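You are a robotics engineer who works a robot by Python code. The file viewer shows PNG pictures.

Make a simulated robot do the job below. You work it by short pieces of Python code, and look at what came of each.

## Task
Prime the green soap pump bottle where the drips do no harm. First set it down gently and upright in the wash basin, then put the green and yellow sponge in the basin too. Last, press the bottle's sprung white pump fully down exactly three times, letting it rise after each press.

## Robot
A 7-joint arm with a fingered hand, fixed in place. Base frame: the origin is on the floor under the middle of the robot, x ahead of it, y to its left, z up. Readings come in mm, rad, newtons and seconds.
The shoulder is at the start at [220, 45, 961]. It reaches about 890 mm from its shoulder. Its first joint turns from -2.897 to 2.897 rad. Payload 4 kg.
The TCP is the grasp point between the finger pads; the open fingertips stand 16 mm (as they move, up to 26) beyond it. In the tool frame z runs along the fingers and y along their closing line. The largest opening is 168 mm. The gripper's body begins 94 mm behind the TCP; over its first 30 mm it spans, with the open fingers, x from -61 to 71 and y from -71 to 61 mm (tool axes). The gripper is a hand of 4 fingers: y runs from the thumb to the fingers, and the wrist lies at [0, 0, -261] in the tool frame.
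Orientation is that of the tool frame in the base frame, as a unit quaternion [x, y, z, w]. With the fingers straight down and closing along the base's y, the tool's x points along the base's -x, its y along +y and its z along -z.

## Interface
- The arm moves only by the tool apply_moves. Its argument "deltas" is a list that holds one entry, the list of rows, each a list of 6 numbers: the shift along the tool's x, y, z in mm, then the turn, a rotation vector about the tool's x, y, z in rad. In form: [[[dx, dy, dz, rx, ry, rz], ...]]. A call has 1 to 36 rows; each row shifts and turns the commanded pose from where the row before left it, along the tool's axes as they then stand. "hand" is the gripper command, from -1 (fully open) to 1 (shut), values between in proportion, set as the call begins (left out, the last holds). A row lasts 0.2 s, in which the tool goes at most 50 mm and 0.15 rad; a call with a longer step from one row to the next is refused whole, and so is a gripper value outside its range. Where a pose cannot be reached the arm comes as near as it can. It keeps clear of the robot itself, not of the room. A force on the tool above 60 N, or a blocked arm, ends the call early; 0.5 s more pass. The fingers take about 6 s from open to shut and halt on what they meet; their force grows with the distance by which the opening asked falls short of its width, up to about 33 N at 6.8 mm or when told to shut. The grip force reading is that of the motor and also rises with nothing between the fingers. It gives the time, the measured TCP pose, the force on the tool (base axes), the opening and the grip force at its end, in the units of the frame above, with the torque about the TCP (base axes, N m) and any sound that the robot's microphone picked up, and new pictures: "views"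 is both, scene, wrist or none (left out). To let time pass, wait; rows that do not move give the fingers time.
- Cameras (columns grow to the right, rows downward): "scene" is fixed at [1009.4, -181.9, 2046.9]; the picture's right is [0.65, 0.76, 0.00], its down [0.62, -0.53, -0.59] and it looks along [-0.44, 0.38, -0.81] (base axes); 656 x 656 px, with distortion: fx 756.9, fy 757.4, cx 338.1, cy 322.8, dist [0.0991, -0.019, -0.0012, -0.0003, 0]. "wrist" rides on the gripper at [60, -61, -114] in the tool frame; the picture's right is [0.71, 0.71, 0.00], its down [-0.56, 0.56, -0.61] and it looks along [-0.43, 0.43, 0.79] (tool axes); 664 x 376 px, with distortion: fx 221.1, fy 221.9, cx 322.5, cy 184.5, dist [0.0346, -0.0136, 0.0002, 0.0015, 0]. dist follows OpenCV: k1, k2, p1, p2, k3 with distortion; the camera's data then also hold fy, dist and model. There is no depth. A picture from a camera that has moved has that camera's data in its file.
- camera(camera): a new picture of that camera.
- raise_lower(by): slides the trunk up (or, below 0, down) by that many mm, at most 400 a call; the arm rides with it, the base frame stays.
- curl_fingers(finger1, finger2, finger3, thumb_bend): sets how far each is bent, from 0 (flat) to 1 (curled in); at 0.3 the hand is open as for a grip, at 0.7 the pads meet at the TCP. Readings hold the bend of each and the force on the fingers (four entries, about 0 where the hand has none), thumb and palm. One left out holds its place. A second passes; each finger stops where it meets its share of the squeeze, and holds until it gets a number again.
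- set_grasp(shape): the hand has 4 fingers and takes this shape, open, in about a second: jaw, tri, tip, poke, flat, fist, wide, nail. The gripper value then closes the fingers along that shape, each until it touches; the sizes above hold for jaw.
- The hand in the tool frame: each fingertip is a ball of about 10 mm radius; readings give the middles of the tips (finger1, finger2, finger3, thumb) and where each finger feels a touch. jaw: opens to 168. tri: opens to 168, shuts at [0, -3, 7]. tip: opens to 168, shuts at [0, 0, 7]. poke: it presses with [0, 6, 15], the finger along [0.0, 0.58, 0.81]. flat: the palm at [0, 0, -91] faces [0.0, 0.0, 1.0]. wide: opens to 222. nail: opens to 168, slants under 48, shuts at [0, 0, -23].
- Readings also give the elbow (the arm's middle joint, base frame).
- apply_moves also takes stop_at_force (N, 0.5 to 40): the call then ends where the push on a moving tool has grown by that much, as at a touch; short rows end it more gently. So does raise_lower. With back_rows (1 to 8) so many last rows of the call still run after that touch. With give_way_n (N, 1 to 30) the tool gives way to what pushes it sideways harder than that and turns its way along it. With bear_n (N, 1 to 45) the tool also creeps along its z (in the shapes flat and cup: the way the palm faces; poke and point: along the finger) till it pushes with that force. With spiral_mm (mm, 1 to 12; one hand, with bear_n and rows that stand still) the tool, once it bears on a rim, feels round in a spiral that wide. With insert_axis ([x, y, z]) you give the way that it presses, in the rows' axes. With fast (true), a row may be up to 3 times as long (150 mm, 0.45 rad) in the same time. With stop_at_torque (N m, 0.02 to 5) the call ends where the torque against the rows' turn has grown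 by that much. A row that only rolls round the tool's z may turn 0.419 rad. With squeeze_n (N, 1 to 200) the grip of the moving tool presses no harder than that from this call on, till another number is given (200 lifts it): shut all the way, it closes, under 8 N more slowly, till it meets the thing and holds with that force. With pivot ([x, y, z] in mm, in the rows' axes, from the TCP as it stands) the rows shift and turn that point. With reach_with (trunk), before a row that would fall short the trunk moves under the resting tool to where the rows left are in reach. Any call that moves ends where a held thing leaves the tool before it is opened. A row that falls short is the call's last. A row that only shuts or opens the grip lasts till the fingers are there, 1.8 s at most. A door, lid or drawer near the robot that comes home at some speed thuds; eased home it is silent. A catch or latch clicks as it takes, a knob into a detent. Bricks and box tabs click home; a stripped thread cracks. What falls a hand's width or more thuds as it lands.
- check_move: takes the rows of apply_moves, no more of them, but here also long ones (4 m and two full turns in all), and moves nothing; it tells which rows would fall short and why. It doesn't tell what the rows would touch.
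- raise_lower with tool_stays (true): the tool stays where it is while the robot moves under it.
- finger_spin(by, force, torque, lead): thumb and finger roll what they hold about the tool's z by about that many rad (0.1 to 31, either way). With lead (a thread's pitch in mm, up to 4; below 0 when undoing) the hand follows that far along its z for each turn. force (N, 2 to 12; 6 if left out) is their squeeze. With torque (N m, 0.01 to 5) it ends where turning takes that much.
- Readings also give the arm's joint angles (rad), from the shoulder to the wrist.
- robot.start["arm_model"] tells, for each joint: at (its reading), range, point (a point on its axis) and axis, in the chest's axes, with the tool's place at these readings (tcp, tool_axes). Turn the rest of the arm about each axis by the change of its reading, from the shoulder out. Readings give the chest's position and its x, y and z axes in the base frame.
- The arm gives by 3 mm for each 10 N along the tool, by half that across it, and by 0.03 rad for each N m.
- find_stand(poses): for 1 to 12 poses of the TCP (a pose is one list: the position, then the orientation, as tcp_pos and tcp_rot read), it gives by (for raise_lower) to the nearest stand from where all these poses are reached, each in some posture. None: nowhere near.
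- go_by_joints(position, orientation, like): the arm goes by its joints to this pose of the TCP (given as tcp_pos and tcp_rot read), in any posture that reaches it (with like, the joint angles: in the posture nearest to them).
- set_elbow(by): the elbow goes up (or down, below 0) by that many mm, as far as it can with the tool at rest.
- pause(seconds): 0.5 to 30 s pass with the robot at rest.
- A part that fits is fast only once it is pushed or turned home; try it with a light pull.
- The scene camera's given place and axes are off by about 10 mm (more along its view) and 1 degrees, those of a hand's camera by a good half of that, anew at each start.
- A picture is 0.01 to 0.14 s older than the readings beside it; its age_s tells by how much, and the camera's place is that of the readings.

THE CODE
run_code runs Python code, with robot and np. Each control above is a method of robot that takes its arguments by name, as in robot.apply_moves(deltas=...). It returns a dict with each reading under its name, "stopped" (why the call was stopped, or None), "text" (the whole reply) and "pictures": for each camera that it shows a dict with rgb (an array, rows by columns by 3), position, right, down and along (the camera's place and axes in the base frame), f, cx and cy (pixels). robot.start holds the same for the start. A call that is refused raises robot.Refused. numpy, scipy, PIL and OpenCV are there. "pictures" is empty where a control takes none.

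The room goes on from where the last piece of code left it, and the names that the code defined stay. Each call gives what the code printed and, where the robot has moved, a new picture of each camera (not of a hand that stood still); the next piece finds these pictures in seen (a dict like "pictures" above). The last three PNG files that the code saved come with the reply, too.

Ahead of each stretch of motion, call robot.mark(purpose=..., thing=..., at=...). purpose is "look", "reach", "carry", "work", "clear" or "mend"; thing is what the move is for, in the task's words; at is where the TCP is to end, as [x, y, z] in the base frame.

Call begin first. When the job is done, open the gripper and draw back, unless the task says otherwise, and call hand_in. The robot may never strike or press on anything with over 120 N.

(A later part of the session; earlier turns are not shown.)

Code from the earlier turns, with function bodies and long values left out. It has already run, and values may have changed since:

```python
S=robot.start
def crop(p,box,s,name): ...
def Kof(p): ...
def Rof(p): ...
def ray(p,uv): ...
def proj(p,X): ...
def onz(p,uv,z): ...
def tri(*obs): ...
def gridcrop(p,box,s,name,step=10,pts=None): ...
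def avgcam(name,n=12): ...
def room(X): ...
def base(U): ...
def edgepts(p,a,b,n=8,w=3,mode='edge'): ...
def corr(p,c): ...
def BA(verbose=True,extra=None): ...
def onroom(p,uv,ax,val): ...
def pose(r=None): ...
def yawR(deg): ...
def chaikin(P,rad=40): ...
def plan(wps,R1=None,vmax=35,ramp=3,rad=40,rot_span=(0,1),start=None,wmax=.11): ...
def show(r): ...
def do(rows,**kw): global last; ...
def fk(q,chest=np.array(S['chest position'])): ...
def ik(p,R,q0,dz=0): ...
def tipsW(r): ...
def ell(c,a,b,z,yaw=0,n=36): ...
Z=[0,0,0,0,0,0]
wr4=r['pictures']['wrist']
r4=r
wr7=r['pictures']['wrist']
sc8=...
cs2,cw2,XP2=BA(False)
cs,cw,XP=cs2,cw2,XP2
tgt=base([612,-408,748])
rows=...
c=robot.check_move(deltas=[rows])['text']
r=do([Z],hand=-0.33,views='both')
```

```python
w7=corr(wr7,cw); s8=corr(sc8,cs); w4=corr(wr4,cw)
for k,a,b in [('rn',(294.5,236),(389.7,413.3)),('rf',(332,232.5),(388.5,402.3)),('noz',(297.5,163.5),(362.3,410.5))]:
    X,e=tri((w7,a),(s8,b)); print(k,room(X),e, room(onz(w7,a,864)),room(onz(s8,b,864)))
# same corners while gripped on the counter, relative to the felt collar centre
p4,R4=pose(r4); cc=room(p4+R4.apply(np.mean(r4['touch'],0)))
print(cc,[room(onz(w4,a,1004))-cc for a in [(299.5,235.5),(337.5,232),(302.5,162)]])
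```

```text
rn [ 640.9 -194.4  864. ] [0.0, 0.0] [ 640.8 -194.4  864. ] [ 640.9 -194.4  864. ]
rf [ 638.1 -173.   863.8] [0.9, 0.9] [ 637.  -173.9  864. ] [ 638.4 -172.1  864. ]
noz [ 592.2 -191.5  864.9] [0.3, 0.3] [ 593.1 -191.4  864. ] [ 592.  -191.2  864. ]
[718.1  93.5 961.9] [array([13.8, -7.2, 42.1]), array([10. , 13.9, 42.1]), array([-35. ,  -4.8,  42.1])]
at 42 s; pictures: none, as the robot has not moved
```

```python
t1_=base([606,-405,795])
robot.mark(purpose='clear',thing='green and yellow sponge',at=t1_.tolist())
r=do(plan([t1_],yawR(-34),vmax=26,ramp=2))
tgt=base([628.5,-186,900])
rows=plan([base([575,-375,880]),base([540,-295,925]),base([565,-200,928]),base([628,-186,928]),tgt],yawR(9),vmax=28,ramp=4,rad=40,rot_span=(0,.9))
c=robot.check_move(deltas=[rows])['text'];print(len(rows),c)
if c.startswith('every') and r['stopped'] is None:
    robot.mark(purpose='reach',thing="bottle's white pump",at=tgt.tolist())
    r=do(rows,hand=1,squeeze_n=25,views='both')
    wr9=avgcam('wrist',4); r9=r
    gridcrop(wr9,(220,60,420,260),5,'a.png',10,proj(corr(wr9,cw),np.vstack([tipsW(r),base([628.5,-186,864])])))
    gridcrop(r['pictures']['scene'],(300,320,460,480),6,'b.png',10)
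```

```text
t 43.3 stop None room [ 608.3 -404.4  792.1] rot [  0.3   0.1 -34.2] F [0.2, -0.8, 0.5] M [-0.03, -0.01, 0.0] w 111.1 grip 0.1
   tips [[64.7, -0.4, 5.4], [0.2, 66.6, 6.3], [-65.8, -0.3, 5.6], [0.1, -65.6, 6.0]] ff [0.0, 0.0, 0.1, 0.0, 0.0, 0.0] bend [0.43, 0.43, 0.43, 0.44] q [-0.332, 0.159, 1.103, 1.072, -0.007, 0.967, -0.796] elbow [ 397.2 -258.2 1186.9]
    joints allow a turn about the tool's z of [3.84, -2.269]
18 every row is in reach
fingertips at the last pose, as now bent (base frame): [[510.0, 300.0, 893.0], [564.0, 376.0, 893.0], [640.0, 321.0, 893.0], [585.0, 245.0, 893.0]]
t 47.4 stop None room [ 626.9 -187.5  897.9] rot [-0.6 -0.3  8.8] F [-0.6, 0.5, -0.3] M [0.02, -0.02, 0.03] w 5.8 grip 0.1
   tips [[14.6, -0.1, 7.3], [0.0, 12.3, 6.7], [-12.3, -0.4, 7.0], [0.1, -12.5, 6.9]] ff [0.0, 0.0, 0.0, 0.0, 0.1, 0.0] bend [0.68, 0.69, 0.68, 0.69] q [-0.538, -0.016, 0.611, 1.566, 0.019, 0.963, -1.189] elbow [ 379.6 -126.4 1294.1]
    joints allow a turn about the tool's z of [4.363, -1.92]
at 47 s; pictures: scene, wrist, a.png, b.png
```

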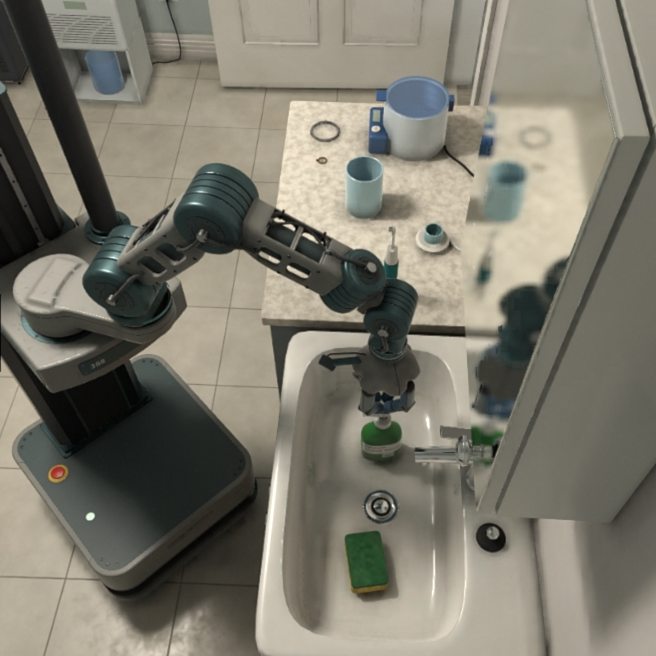

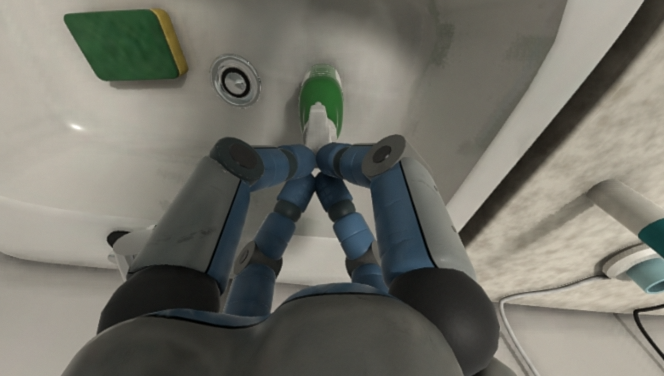

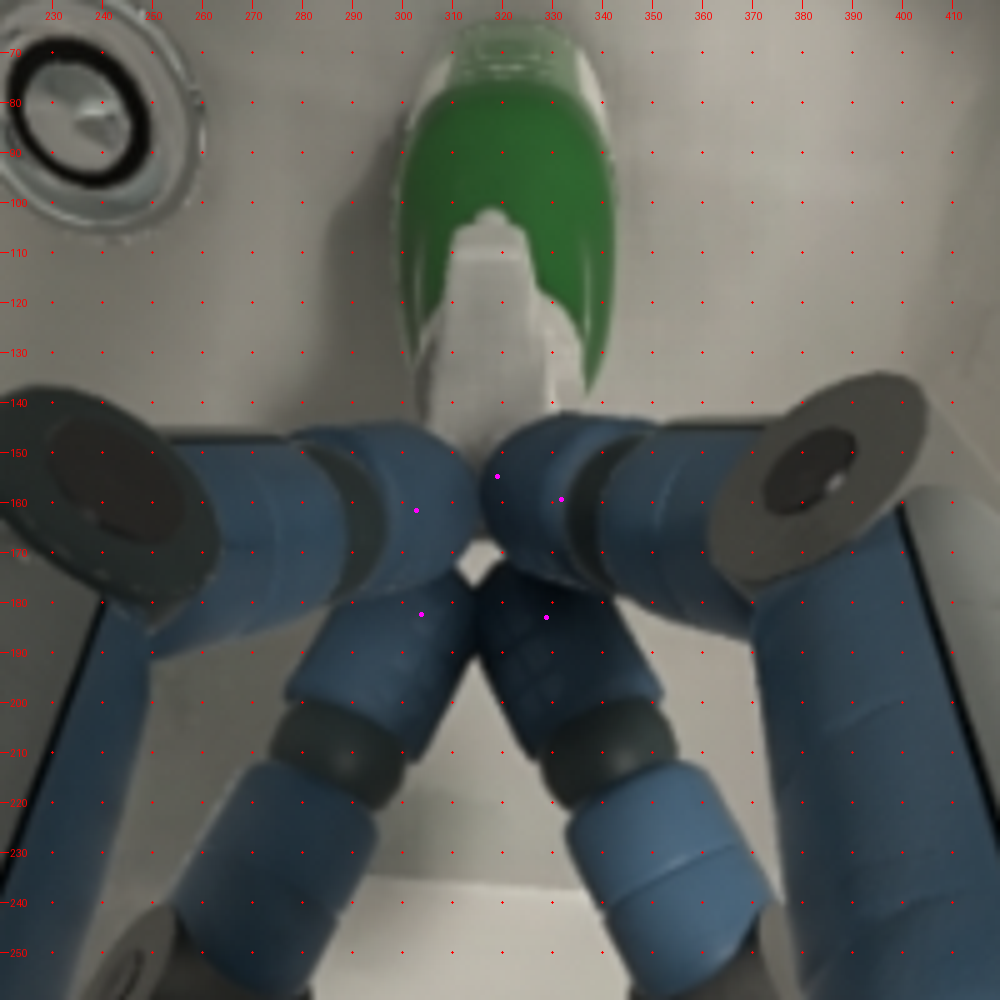

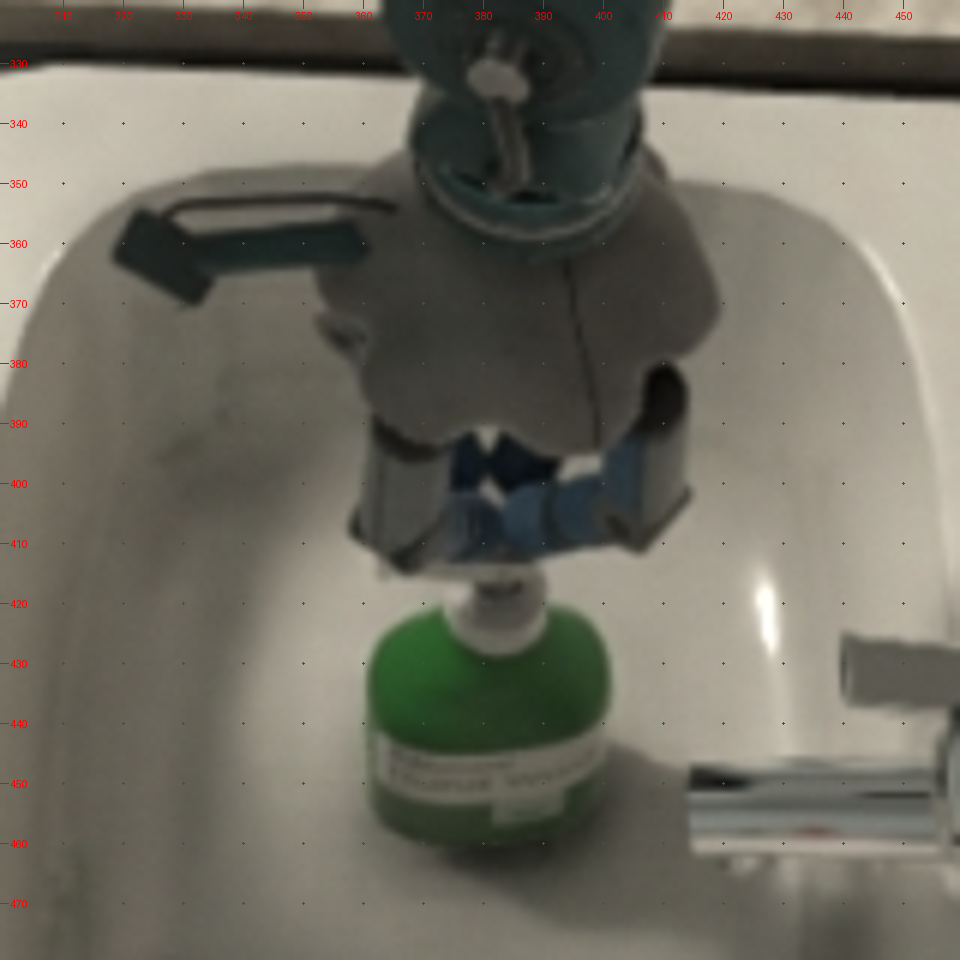

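```python
robot.mark(purpose='work',thing="bottle's white pump",at=base([628.3,-186.5,862]).tolist())
log=[]
def rec(r):
    p,R=pose(r); tz=tipsW(r)[:,2].mean(); log.append((p[2],tz,r['contact_force'][2],r)); print('>>> tcp z %.1f tips z %.1f Fz %.1f'%(p[2],tz,r['contact_force'][2]))
r=do(plan([base([628.3,-186.5,876])],yawR(9),vmax=5,ramp=2),views='both'); rec(r)
for i in range(3):
    if np.hypot(*r['contact_force'][:2])>4 or r['contact_force'][2]>25: break
    r=do([[0,0,2,0,0,0]]*2,views='both'); rec(r)
gridcrop(r['pictures']['wrist'],(220,60,420,260),5,'a.png',10)
gridcrop(r['pictures']['scene'],(300,320,460,480),6,'b.png',10)
```

```text
t 49.3 stop None room [ 627.3 -186.8  880.6] rot [0.2 0.2 9.3] F [-0.2, -1.3, 5.5] M [0.01, -0.03, -0.06] w 0.0 grip 3.0
   tips [[11.8, 0.2, 8.3], [0.1, 10.1, 8.1], [-11.5, 0.1, 7.8], [-0.1, -10.3, 6.9]] ff [0.0, 0.0, 0.0, 0.0, 0.1, 0.0] bend [0.68, 0.69, 0.69, 0.7] q [-0.531, -0.012, 0.651, 1.571, -0.009, 0.922, -1.183] elbow [ 387.2 -130.2 1284.5]
    joints allow a turn about the tool's z of [4.363, -1.92]
>>> tcp z 880.6 tips z 872.8 Fz 5.5
t 50.2 stop None room [ 628.  -187.   877.6] rot [0.2 0.1 9.3] F [1.6, -0.3, 7.8] M [0.06, -0.06, 0.01] w 0.6 grip 2.4
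   tips [[12.9, 0.5, 7.2], [0.5, 9.4, 7.3], [-10.5, 0.6, 6.9], [-0.4, -10.0, 7.1]] ff [0.1, 0.0, 0.0, 0.0, 0.0, 0.1] bend [0.69, 0.69, 0.69, 0.7] q [-0.531, -0.014, 0.656, 1.574, -0.009, 0.909, -1.182] elbow [ 385.7 -130.2 1283.3]
    joints allow a turn about the tool's z of [4.363, -1.92]
>>> tcp z 877.6 tips z 870.5 Fz 7.8
t 50.8 stop None room [ 627.8 -185.3  874.6] rot [0.2 0.1 9.3] F [-0.2, -1.9, 11.4] M [0.0, 0.03, -0.01] w 2.7 grip 3.3
   tips [[12.9, 0.5, 7.2], [0.5, 9.4, 7.3], [-10.5, 0.6, 6.9], [0.3, -10.7, 5.9]] ff [0.0, 0.0, 0.0, 0.0, 0.1, 0.0] bend [0.69, 0.7, 0.69, 0.69] q [-0.531, -0.014, 0.663, 1.574, -0.009, 0.904, -1.182] elbow [ 387.2 -130.5 1282.8]
    joints allow a turn about the tool's z of [4.363, -1.92]
>>> tcp z 874.6 tips z 867.8 Fz 11.4
t 51.7 stop None room [ 626.4 -184.2  872.2] rot [0.2 0.2 9.5] F [0.1, -1.1, 13.5] M [-0.01, 0.11, 0.0] w 6.5 grip 22.5
   tips [[11.4, 0.0, 6.2], [0.1, 10.8, 5.4], [-13.6, -0.2, 6.1], [0.0, -12.3, 6.1]] ff [13.0, 0.0, 0.0, 0.0, 0.0, 0.1] bend [0.69, 0.69, 0.69, 0.68] q [-0.529, -0.014, 0.668, 1.576, -0.01, 0.899, -1.182] elbow [ 390.9 -128.8 1278.6]
    touch [[9.5, 0.2, 13.8], None, None, None]
    joints allow a turn about the tool's z of [4.363, -1.92]
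>>> tcp z 872.2 tips z 866.2 Fz 13.5
at 52 s; pictures: scene, wrist, a.png, b.png
```

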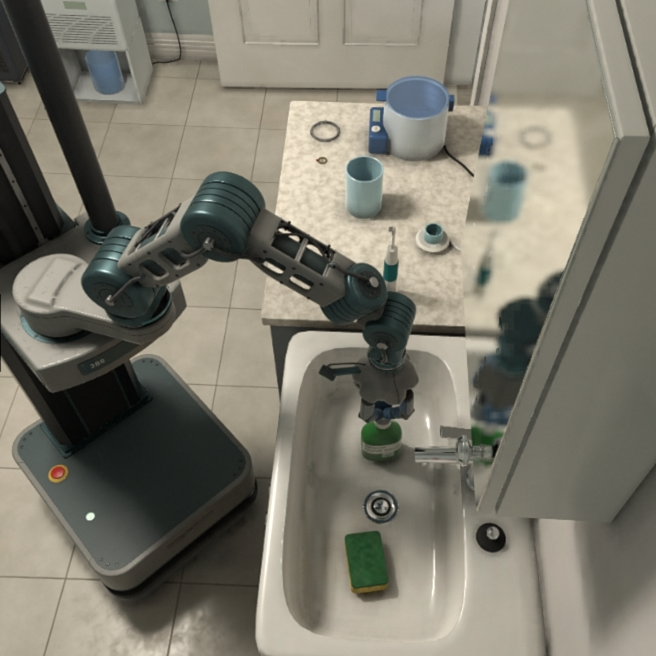

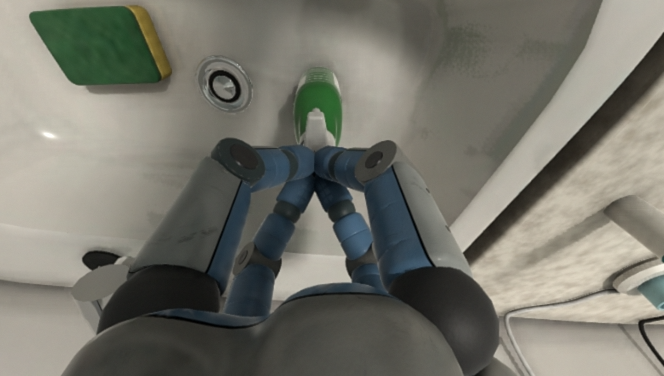

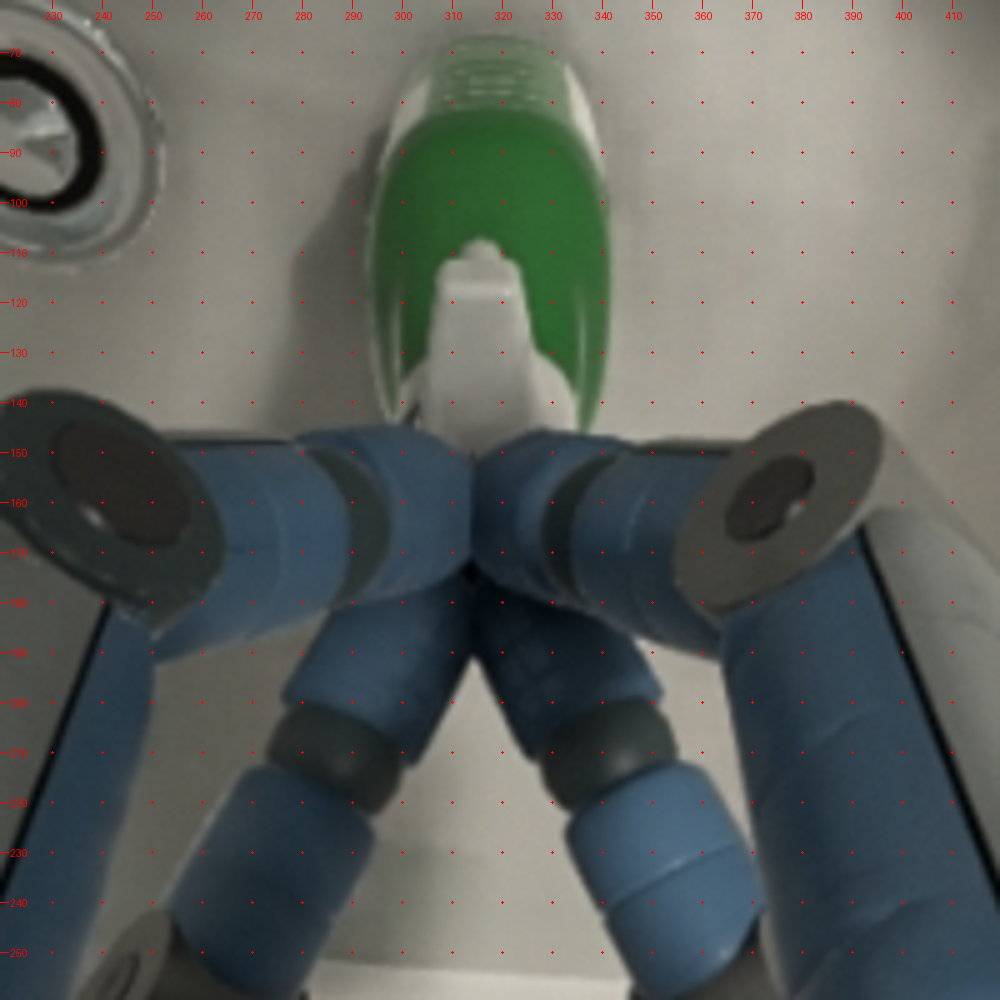

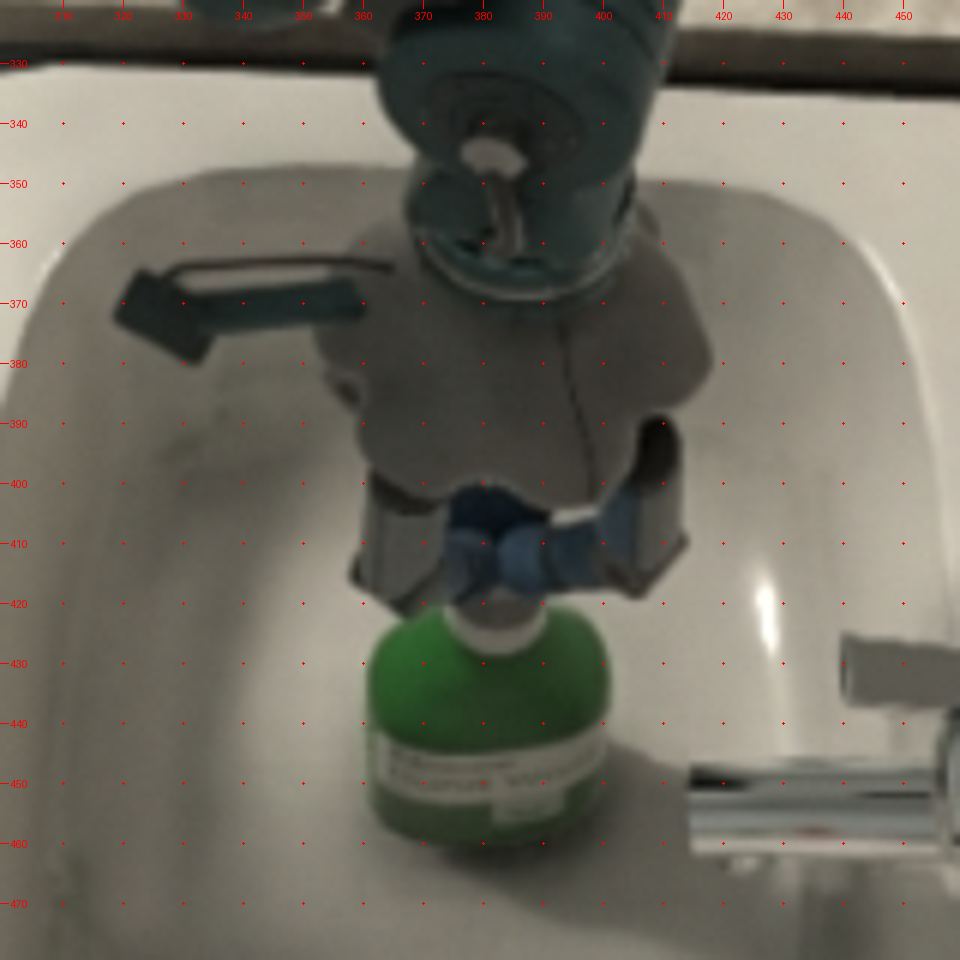

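```python
for i in range(5):
    f0=r['contact_force'][2]
    r=do([[0,0,2,0,0,0]]*2,views='both'); rec(r)
    if np.hypot(*r['contact_force'][:2])>4.5 or r['contact_force'][2]>30 or r['contact_force'][2]-f0>6.5 or r['contact_force'][2]<f0-1.5 or r['stopped']: break
gridcrop(r['pictures']['wrist'],(220,60,420,260),5,'a.png',10)
gridcrop(r['pictures']['scene'],(300,320,460,480),6,'b.png',10)
```

```text
t 54.1 stop stopped in row 2: the held thing left the tool; the commanded pose is now the measured one room [ 626.9 -186.7  872.5] rot [0.2 0.3 9.5] F [-0.7, -0.7, 11.0] M [-0.02, 0.12, -0.02] w 5.3 grip 25.6
   tips [[8.7, 0.3, 5.1], [-0.4, 8.7, 5.0], [-9.6, -0.7, 5.1], [0.4, -8.7, 4.2]] ff [0.1, 0.0, 0.0, 0.1, 0.1, 0.0] bend [0.71, 0.71, 0.71, 0.69] q [-0.529, -0.016, 0.668, 1.573, -0.01, 0.904, -1.18] elbow [ 390.9 -128.8 1278.6]
    joints allow a turn about the tool's z of [4.363, -1.92]
    stopped in row 2 the held thing left the tool; the commanded pose is now the measured one
>>> tcp z 872.5 tips z 867.6 Fz 11.0
at 54 s; pictures: scene, wrist, a.png, b.png
```

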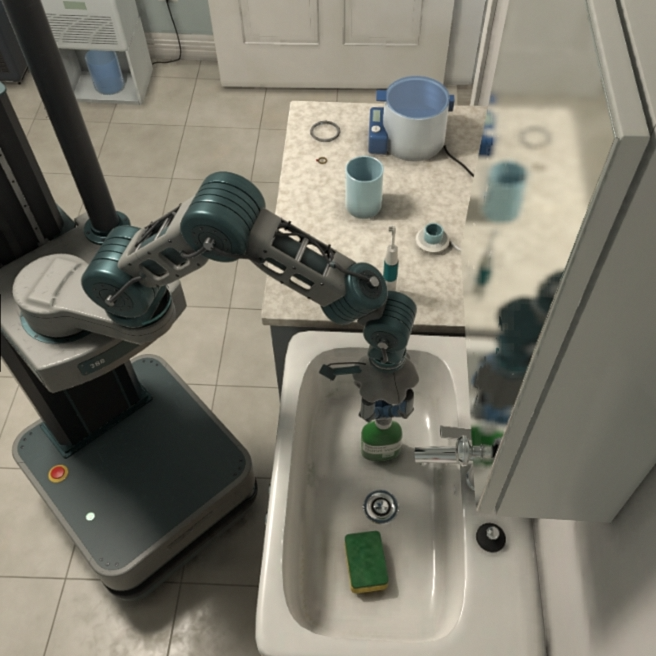

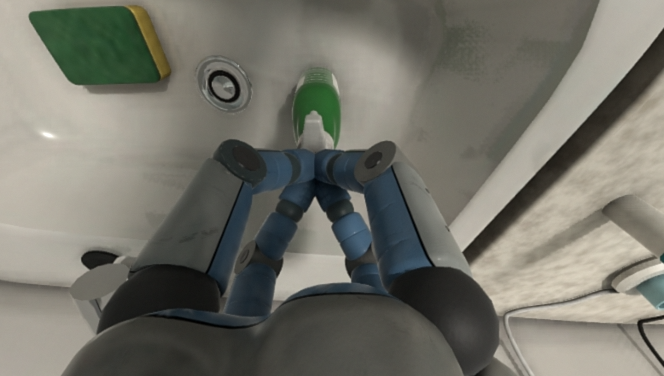

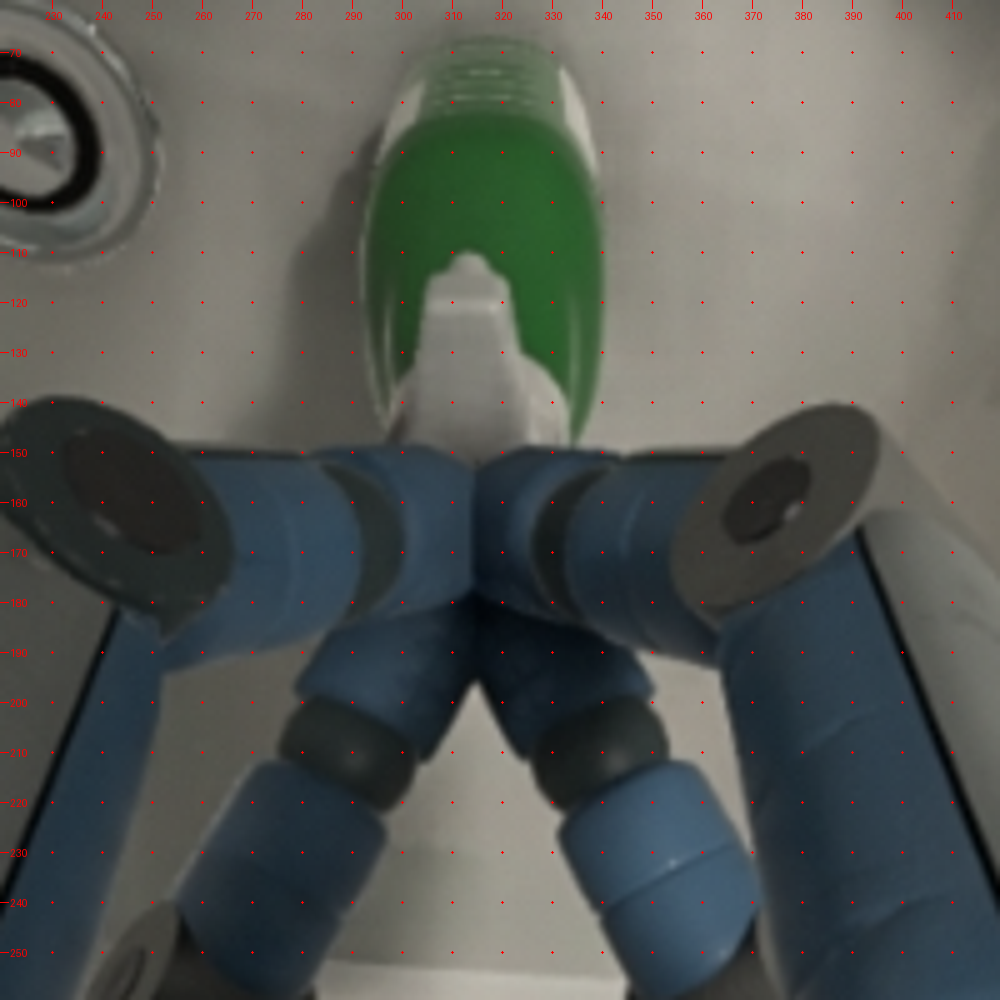

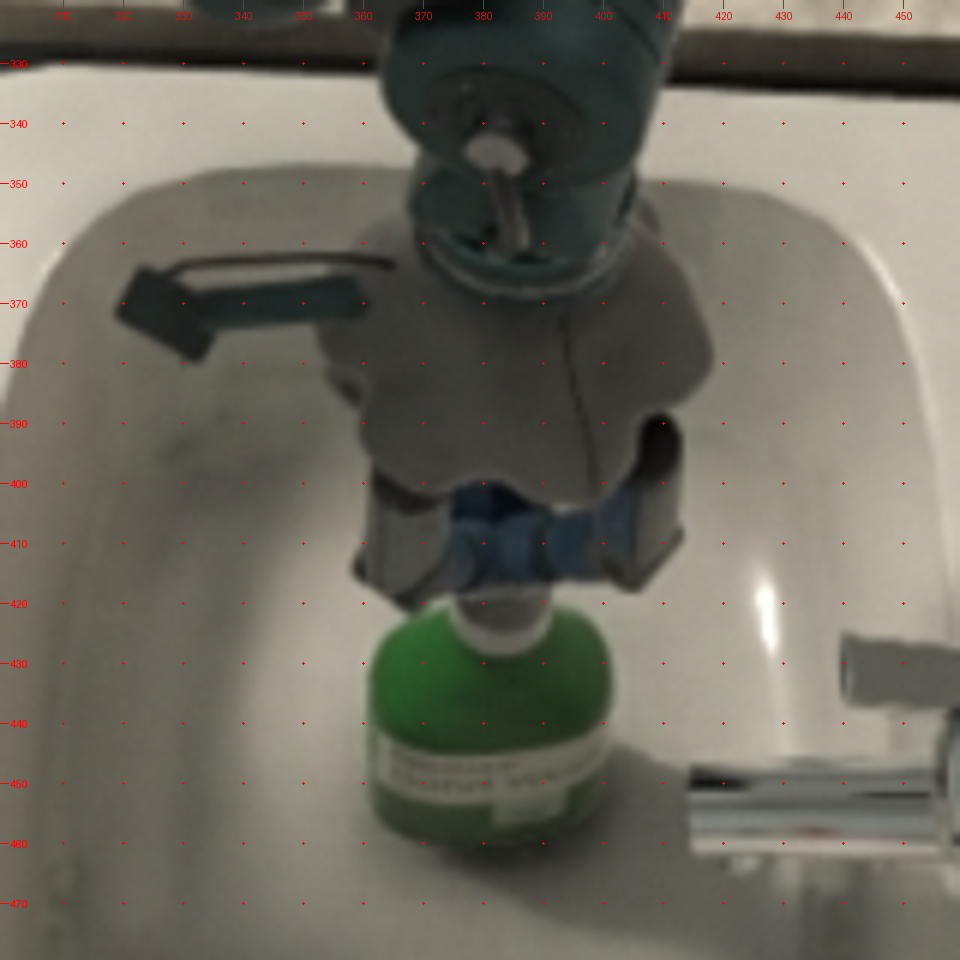

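```python
for i in range(6):
    f0=r['contact_force'][2]
    r=do([[0,0,2,0,0,0]]*2,views='both'); rec(r)
    if np.hypot(*r['contact_force'][:2])>4.5 or r['contact_force'][2]>30 or r['contact_force'][2]-f0>6.5 or r['contact_force'][2]<f0-1.5 or r['stopped']: break
gridcrop(r['pictures']['wrist'],(220,60,420,260),5,'a.png',10)
gridcrop(r['pictures']['scene'],(300,320,460,480),6,'b.png',10)
```

```text
t 55.1 stop stopped in row 2: the held thing left the tool; the commanded pose is now the measured one room [ 626.2 -185.1  874.1] rot [0.3 0.5 9.4] F [-1.0, -1.1, 9.4] M [-0.04, 0.11, 0.03] w 5.3 grip 24.5
   tips [[8.7, 0.3, 5.1], [-0.4, 8.7, 5.0], [-9.6, -0.7, 5.1], [0.4, -8.7, 4.2]] ff [0.0, 0.0, 0.1, 0.0, 0.0, 0.0] bend [0.71, 0.7, 0.71, 0.69] q [-0.529, -0.017, 0.667, 1.573, -0.012, 0.908, -1.18] elbow [ 390.9 -128.8 1278.6]
    joints allow a turn about the tool's z of [4.363, -1.92]
    stopped in row 2 the held thing left the tool; the commanded pose is now the measured one
>>> tcp z 874.1 tips z 869.2 Fz 9.4
at 55 s; pictures: scene, wrist, a.png, b.png
```

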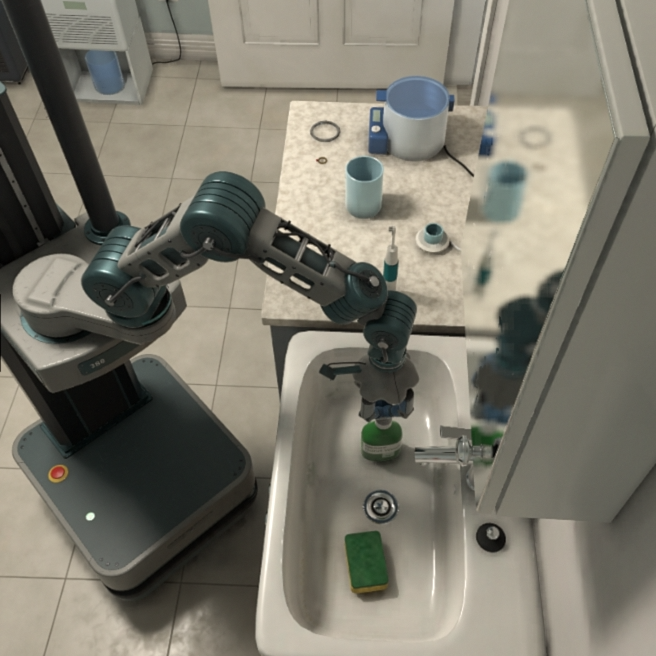

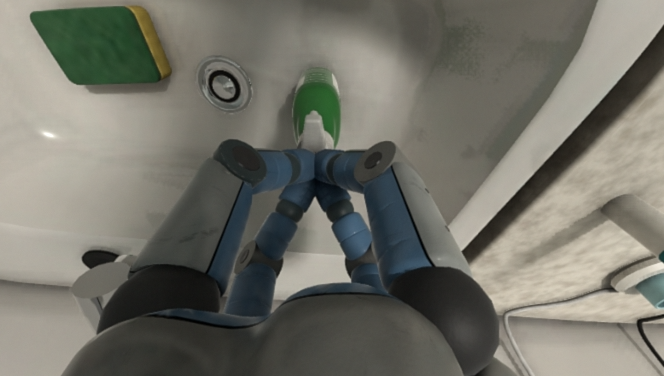

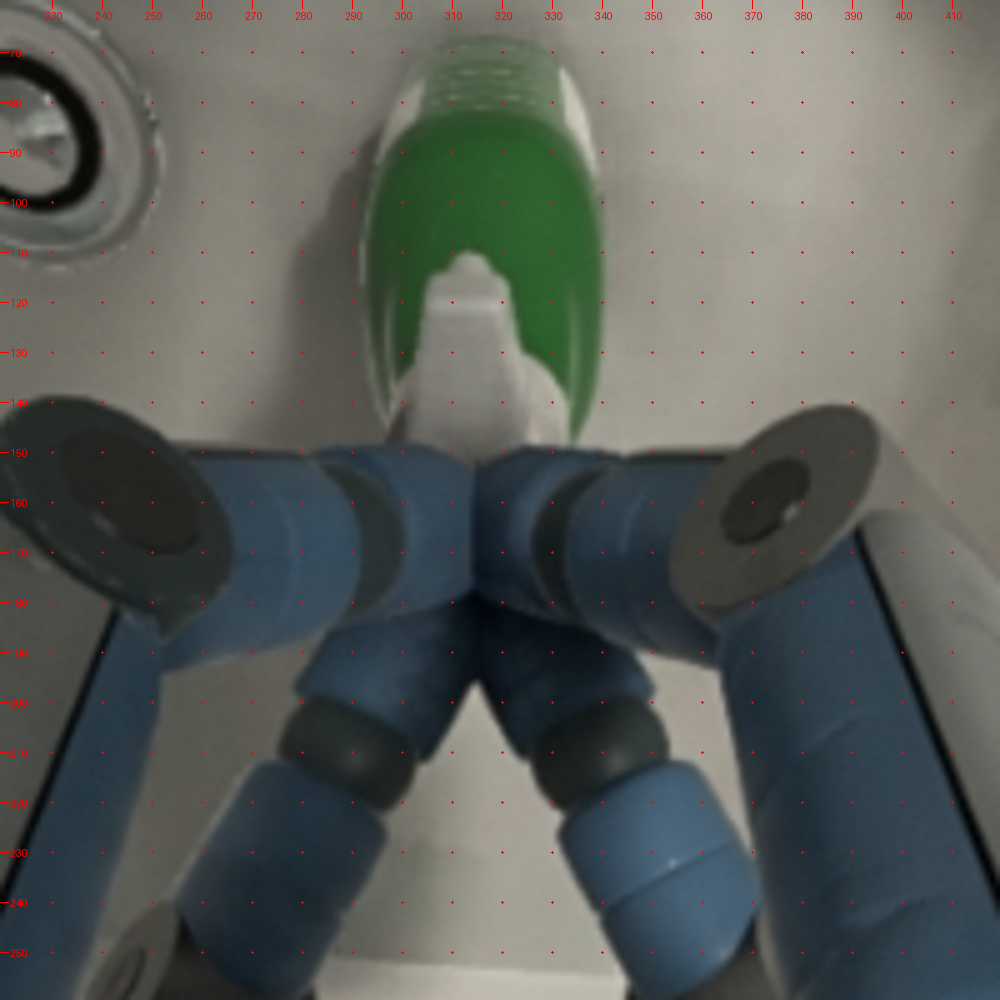

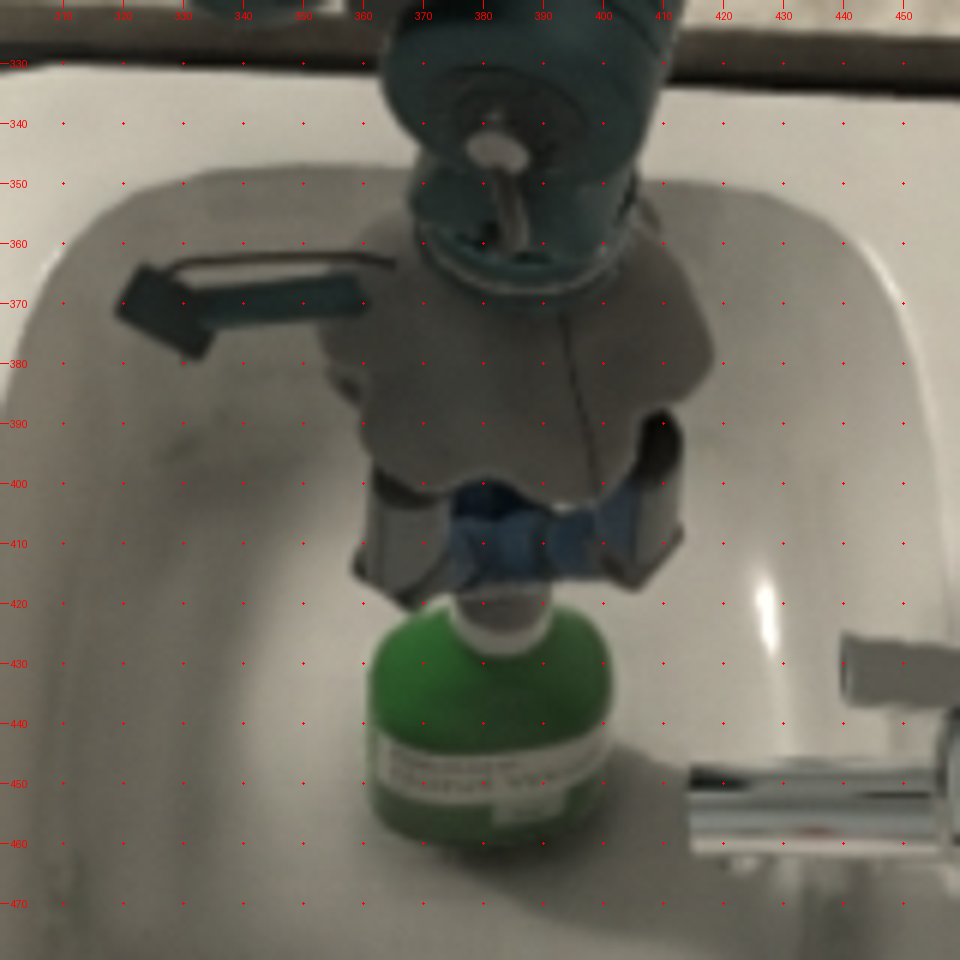

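```python
last=r=robot.curl_fingers(finger1=0.69,finger2=0.69,finger3=0.69,thumb_bend=0.69); show(r); rec(r)
if r['contact_force'][2]>7 and np.hypot(*r['contact_force'][:2])<4:
    r=do([[0,0,2,0,0,0]]*4,views='both'); rec(r)
gridcrop(robot.camera(camera='wrist')['pictures']['wrist'],(220,60,420,260),5,'a.png',10)
gridcrop(robot.camera(camera='scene')['pictures']['scene'],(300,320,460,480),6,'b.png',10)
```

```text
t 56.4 stop None room [ 627.8 -187.5  874.7] rot [0.1 0.  9.4] F [0.0, -1.1, 11.6] M [-0.01, 0.01, -0.04] w 1.9 grip 6.6
   tips [[11.7, 0.4, 7.2], [0.6, 12.2, 7.1], [-11.3, 0.3, 7.4], [-0.2, -11.1, 7.1]] ff [7.8, 0.0, 5.7, 0.1, 0.0, 0.1] bend [0.68, 0.69, 0.68, 0.69] q [-0.529, -0.017, 0.663, 1.573, -0.007, 0.906, -1.182] elbow [ 385.1 -129.1 1285.2]
    mean force [-0.45, -1.1, 10.65]
    touch [[11.1, -1.7, 15.1], None, [-10.8, 1.9, 14.8], None]
>>> tcp z 874.7 tips z 867.5 Fz 11.6
t 57.7 stop None room [ 626.7 -186.3  870. ] rot [0.2 0.  9.4] F [-1.4, -1.1, 20.3] M [-0.07, 0.11, 0.01] w 1.8 grip 14.5
   tips [[11.7, 0.4, 7.2], [0.6, 12.2, 7.1], [-11.3, 0.3, 7.4], [0.3, -12.8, 7.1]] ff [7.5, 6.4, 5.4, 0.1, 9.9, 0.1] bend [0.69, 0.69, 0.69, 0.69] q [-0.527, -0.019, 0.677, 1.569, -0.009, 0.897, -1.182] elbow [ 389.3 -130.3 1279.1]
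    touch [[11.2, -0.9, 14.8], [-0.5, 9.8, 13.8], [-10.5, 1.3, 13.4], [2.2, -11.3, 15.0]]
    joints allow a turn about the tool's z of [4.363, -1.92]
>>> tcp z 870.0 tips z 862.8 Fz 20.3
at 58 s; pictures: scene, wrist, a.png, b.png
```

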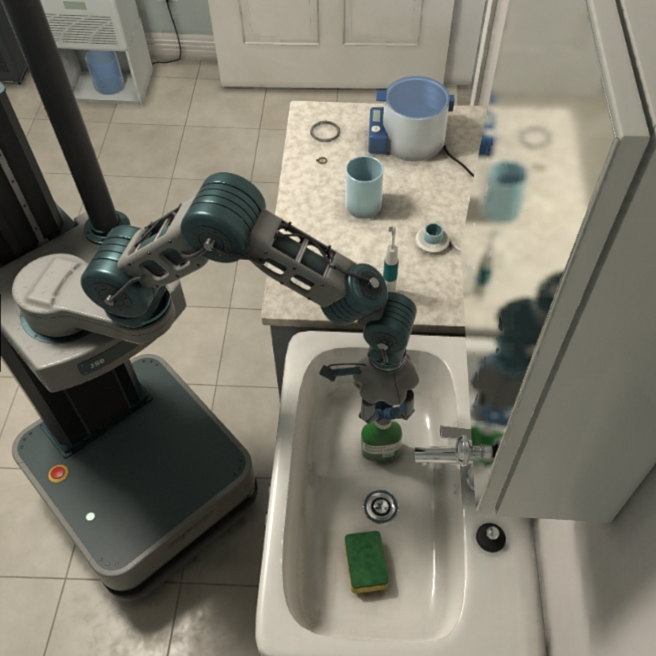

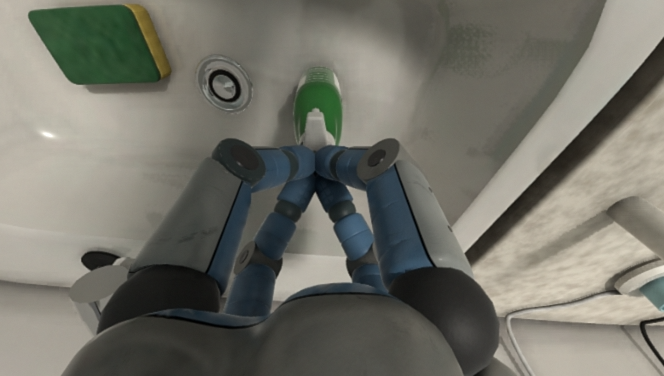

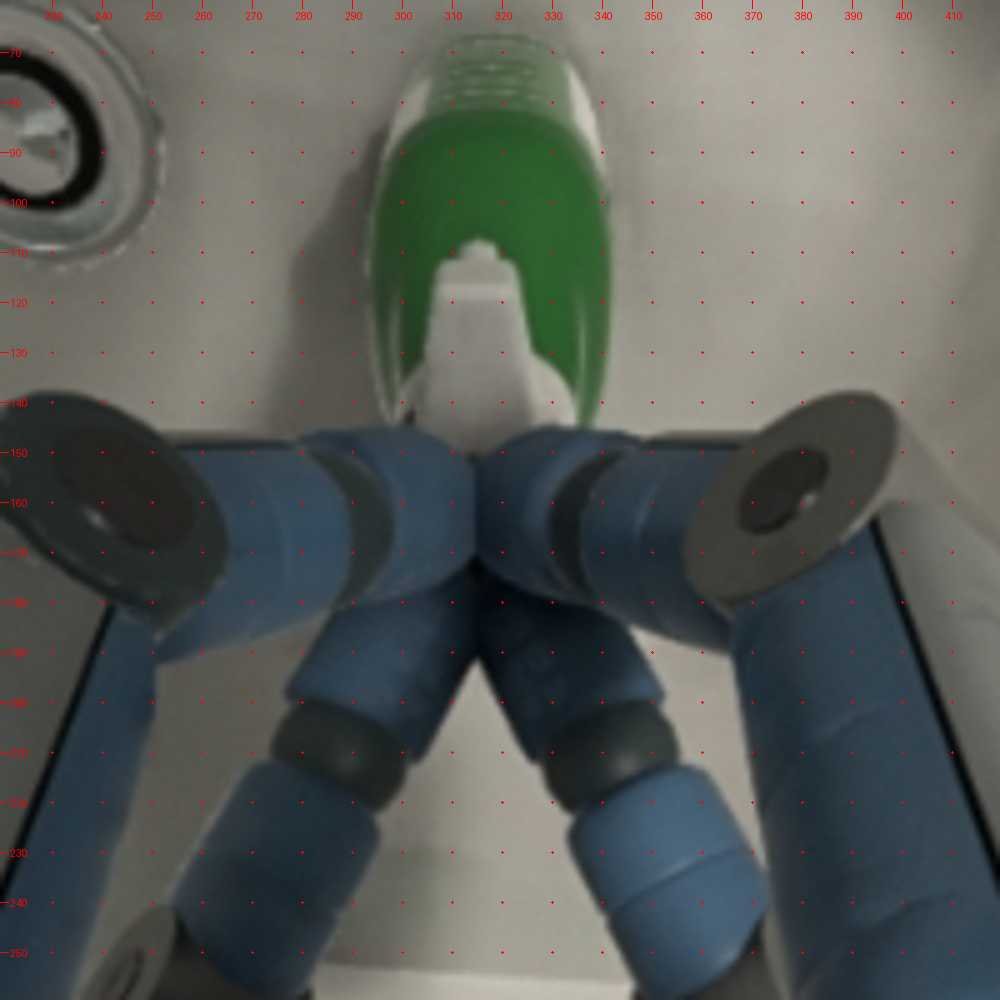

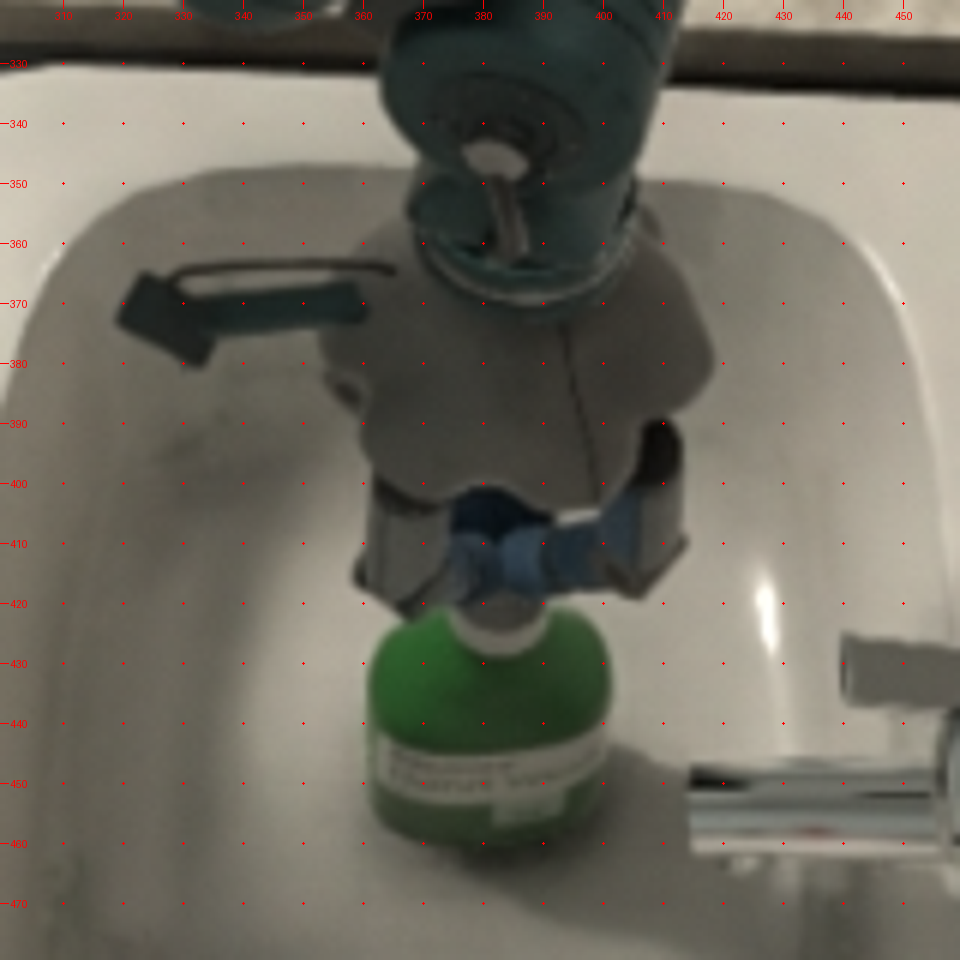

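```python
for i in range(5):
    f0=r['contact_force'][2]
    r=do([[0,0,1.5,0,0,0]]*2,views='both'); rec(r)
    if np.hypot(*r['contact_force'][:2])>5 or r['contact_force'][2]>31 or r['contact_force'][2]<f0-1.5 or r['stopped']: break
gridcrop(r['pictures']['wrist'],(220,60,420,260),5,'a.png',10)
gridcrop(r['pictures']['scene'],(300,320,460,480),6,'b.png',10)
for z,tz,f,rr in log:
    print(round(z,1),round(fk(np.array(rr['joint angles']),np.array(S['chest position'])+[0,0,60])[0][2],1),round(tz,1),f)
```

```text
t 58.6 stop None room [ 626.7 -185.9  870. ] rot [0.5 0.  9.5] F [-1.7, -0.2, 24.9] M [0.05, 0.11, 0.0] w 1.5 grip 17.8
   tips [[11.7, 0.4, 7.2], [-0.5, 10.8, 7.3], [-11.3, 0.3, 7.4], [0.3, -12.8, 7.1]] ff [13.0, 11.3, 7.3, 0.0, 4.2, 0.1] bend [0.69, 0.69, 0.69, 0.69] q [-0.527, -0.019, 0.674, 1.574, -0.012, 0.892, -1.182] elbow [ 389.3 -130.3 1279.1]
    touch [[10.5, -1.1, 14.0], [1.3, 9.9, 14.7], [-11.6, 1.0, 14.0], [2.6, -8.7, 11.8]]
    joints allow a turn about the tool's z of [4.363, -1.92]
>>> tcp z 870.0 tips z 862.7 Fz 24.9
t 59.5 stop None room [ 626.7 -186.5  870. ] rot [ 0.3 -0.1  9.4] F [-1.1, -1.3, 31.9] M [0.11, 0.07, -0.02] w 1.6 grip 21.4
   tips [[11.5, -0.1, 7.0], [0.4, 12.2, 7.1], [-11.3, -0.4, 6.9], [0.0, -11.9, 5.9]] ff [13.4, 13.9, 14.2, 0.1, 0.1, 0.0] bend [0.69, 0.69, 0.69, 0.68] q [-0.527, -0.019, 0.675, 1.574, -0.009, 0.888, -1.182] elbow [ 389.3 -130.3 1279.1]
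    touch [[11.1, -0.4, 15.5], [2.7, 9.4, 15.3], [-10.6, 1.4, 14.7], None]
    joints allow a turn about the tool's z of [4.363, -1.92]
>>> tcp z 870.0 tips z 863.3 Fz 31.9
880.6 882.2 872.8 5.5
877.6 879.3 870.5 7.8
874.6 876.2 867.8 11.4
872.2 873.6 866.2 13.5
872.5 874.3 867.6 11.0
874.1 874.8 869.2 9.4
874.7 876.5 867.5 11.6
870.0 871.4 862.8 20.3
870.0 871.4 862.7 24.9
870.0 871.0 863.3 31.9
at 60 s; pictures: scene, wrist, a.png, b.png
```

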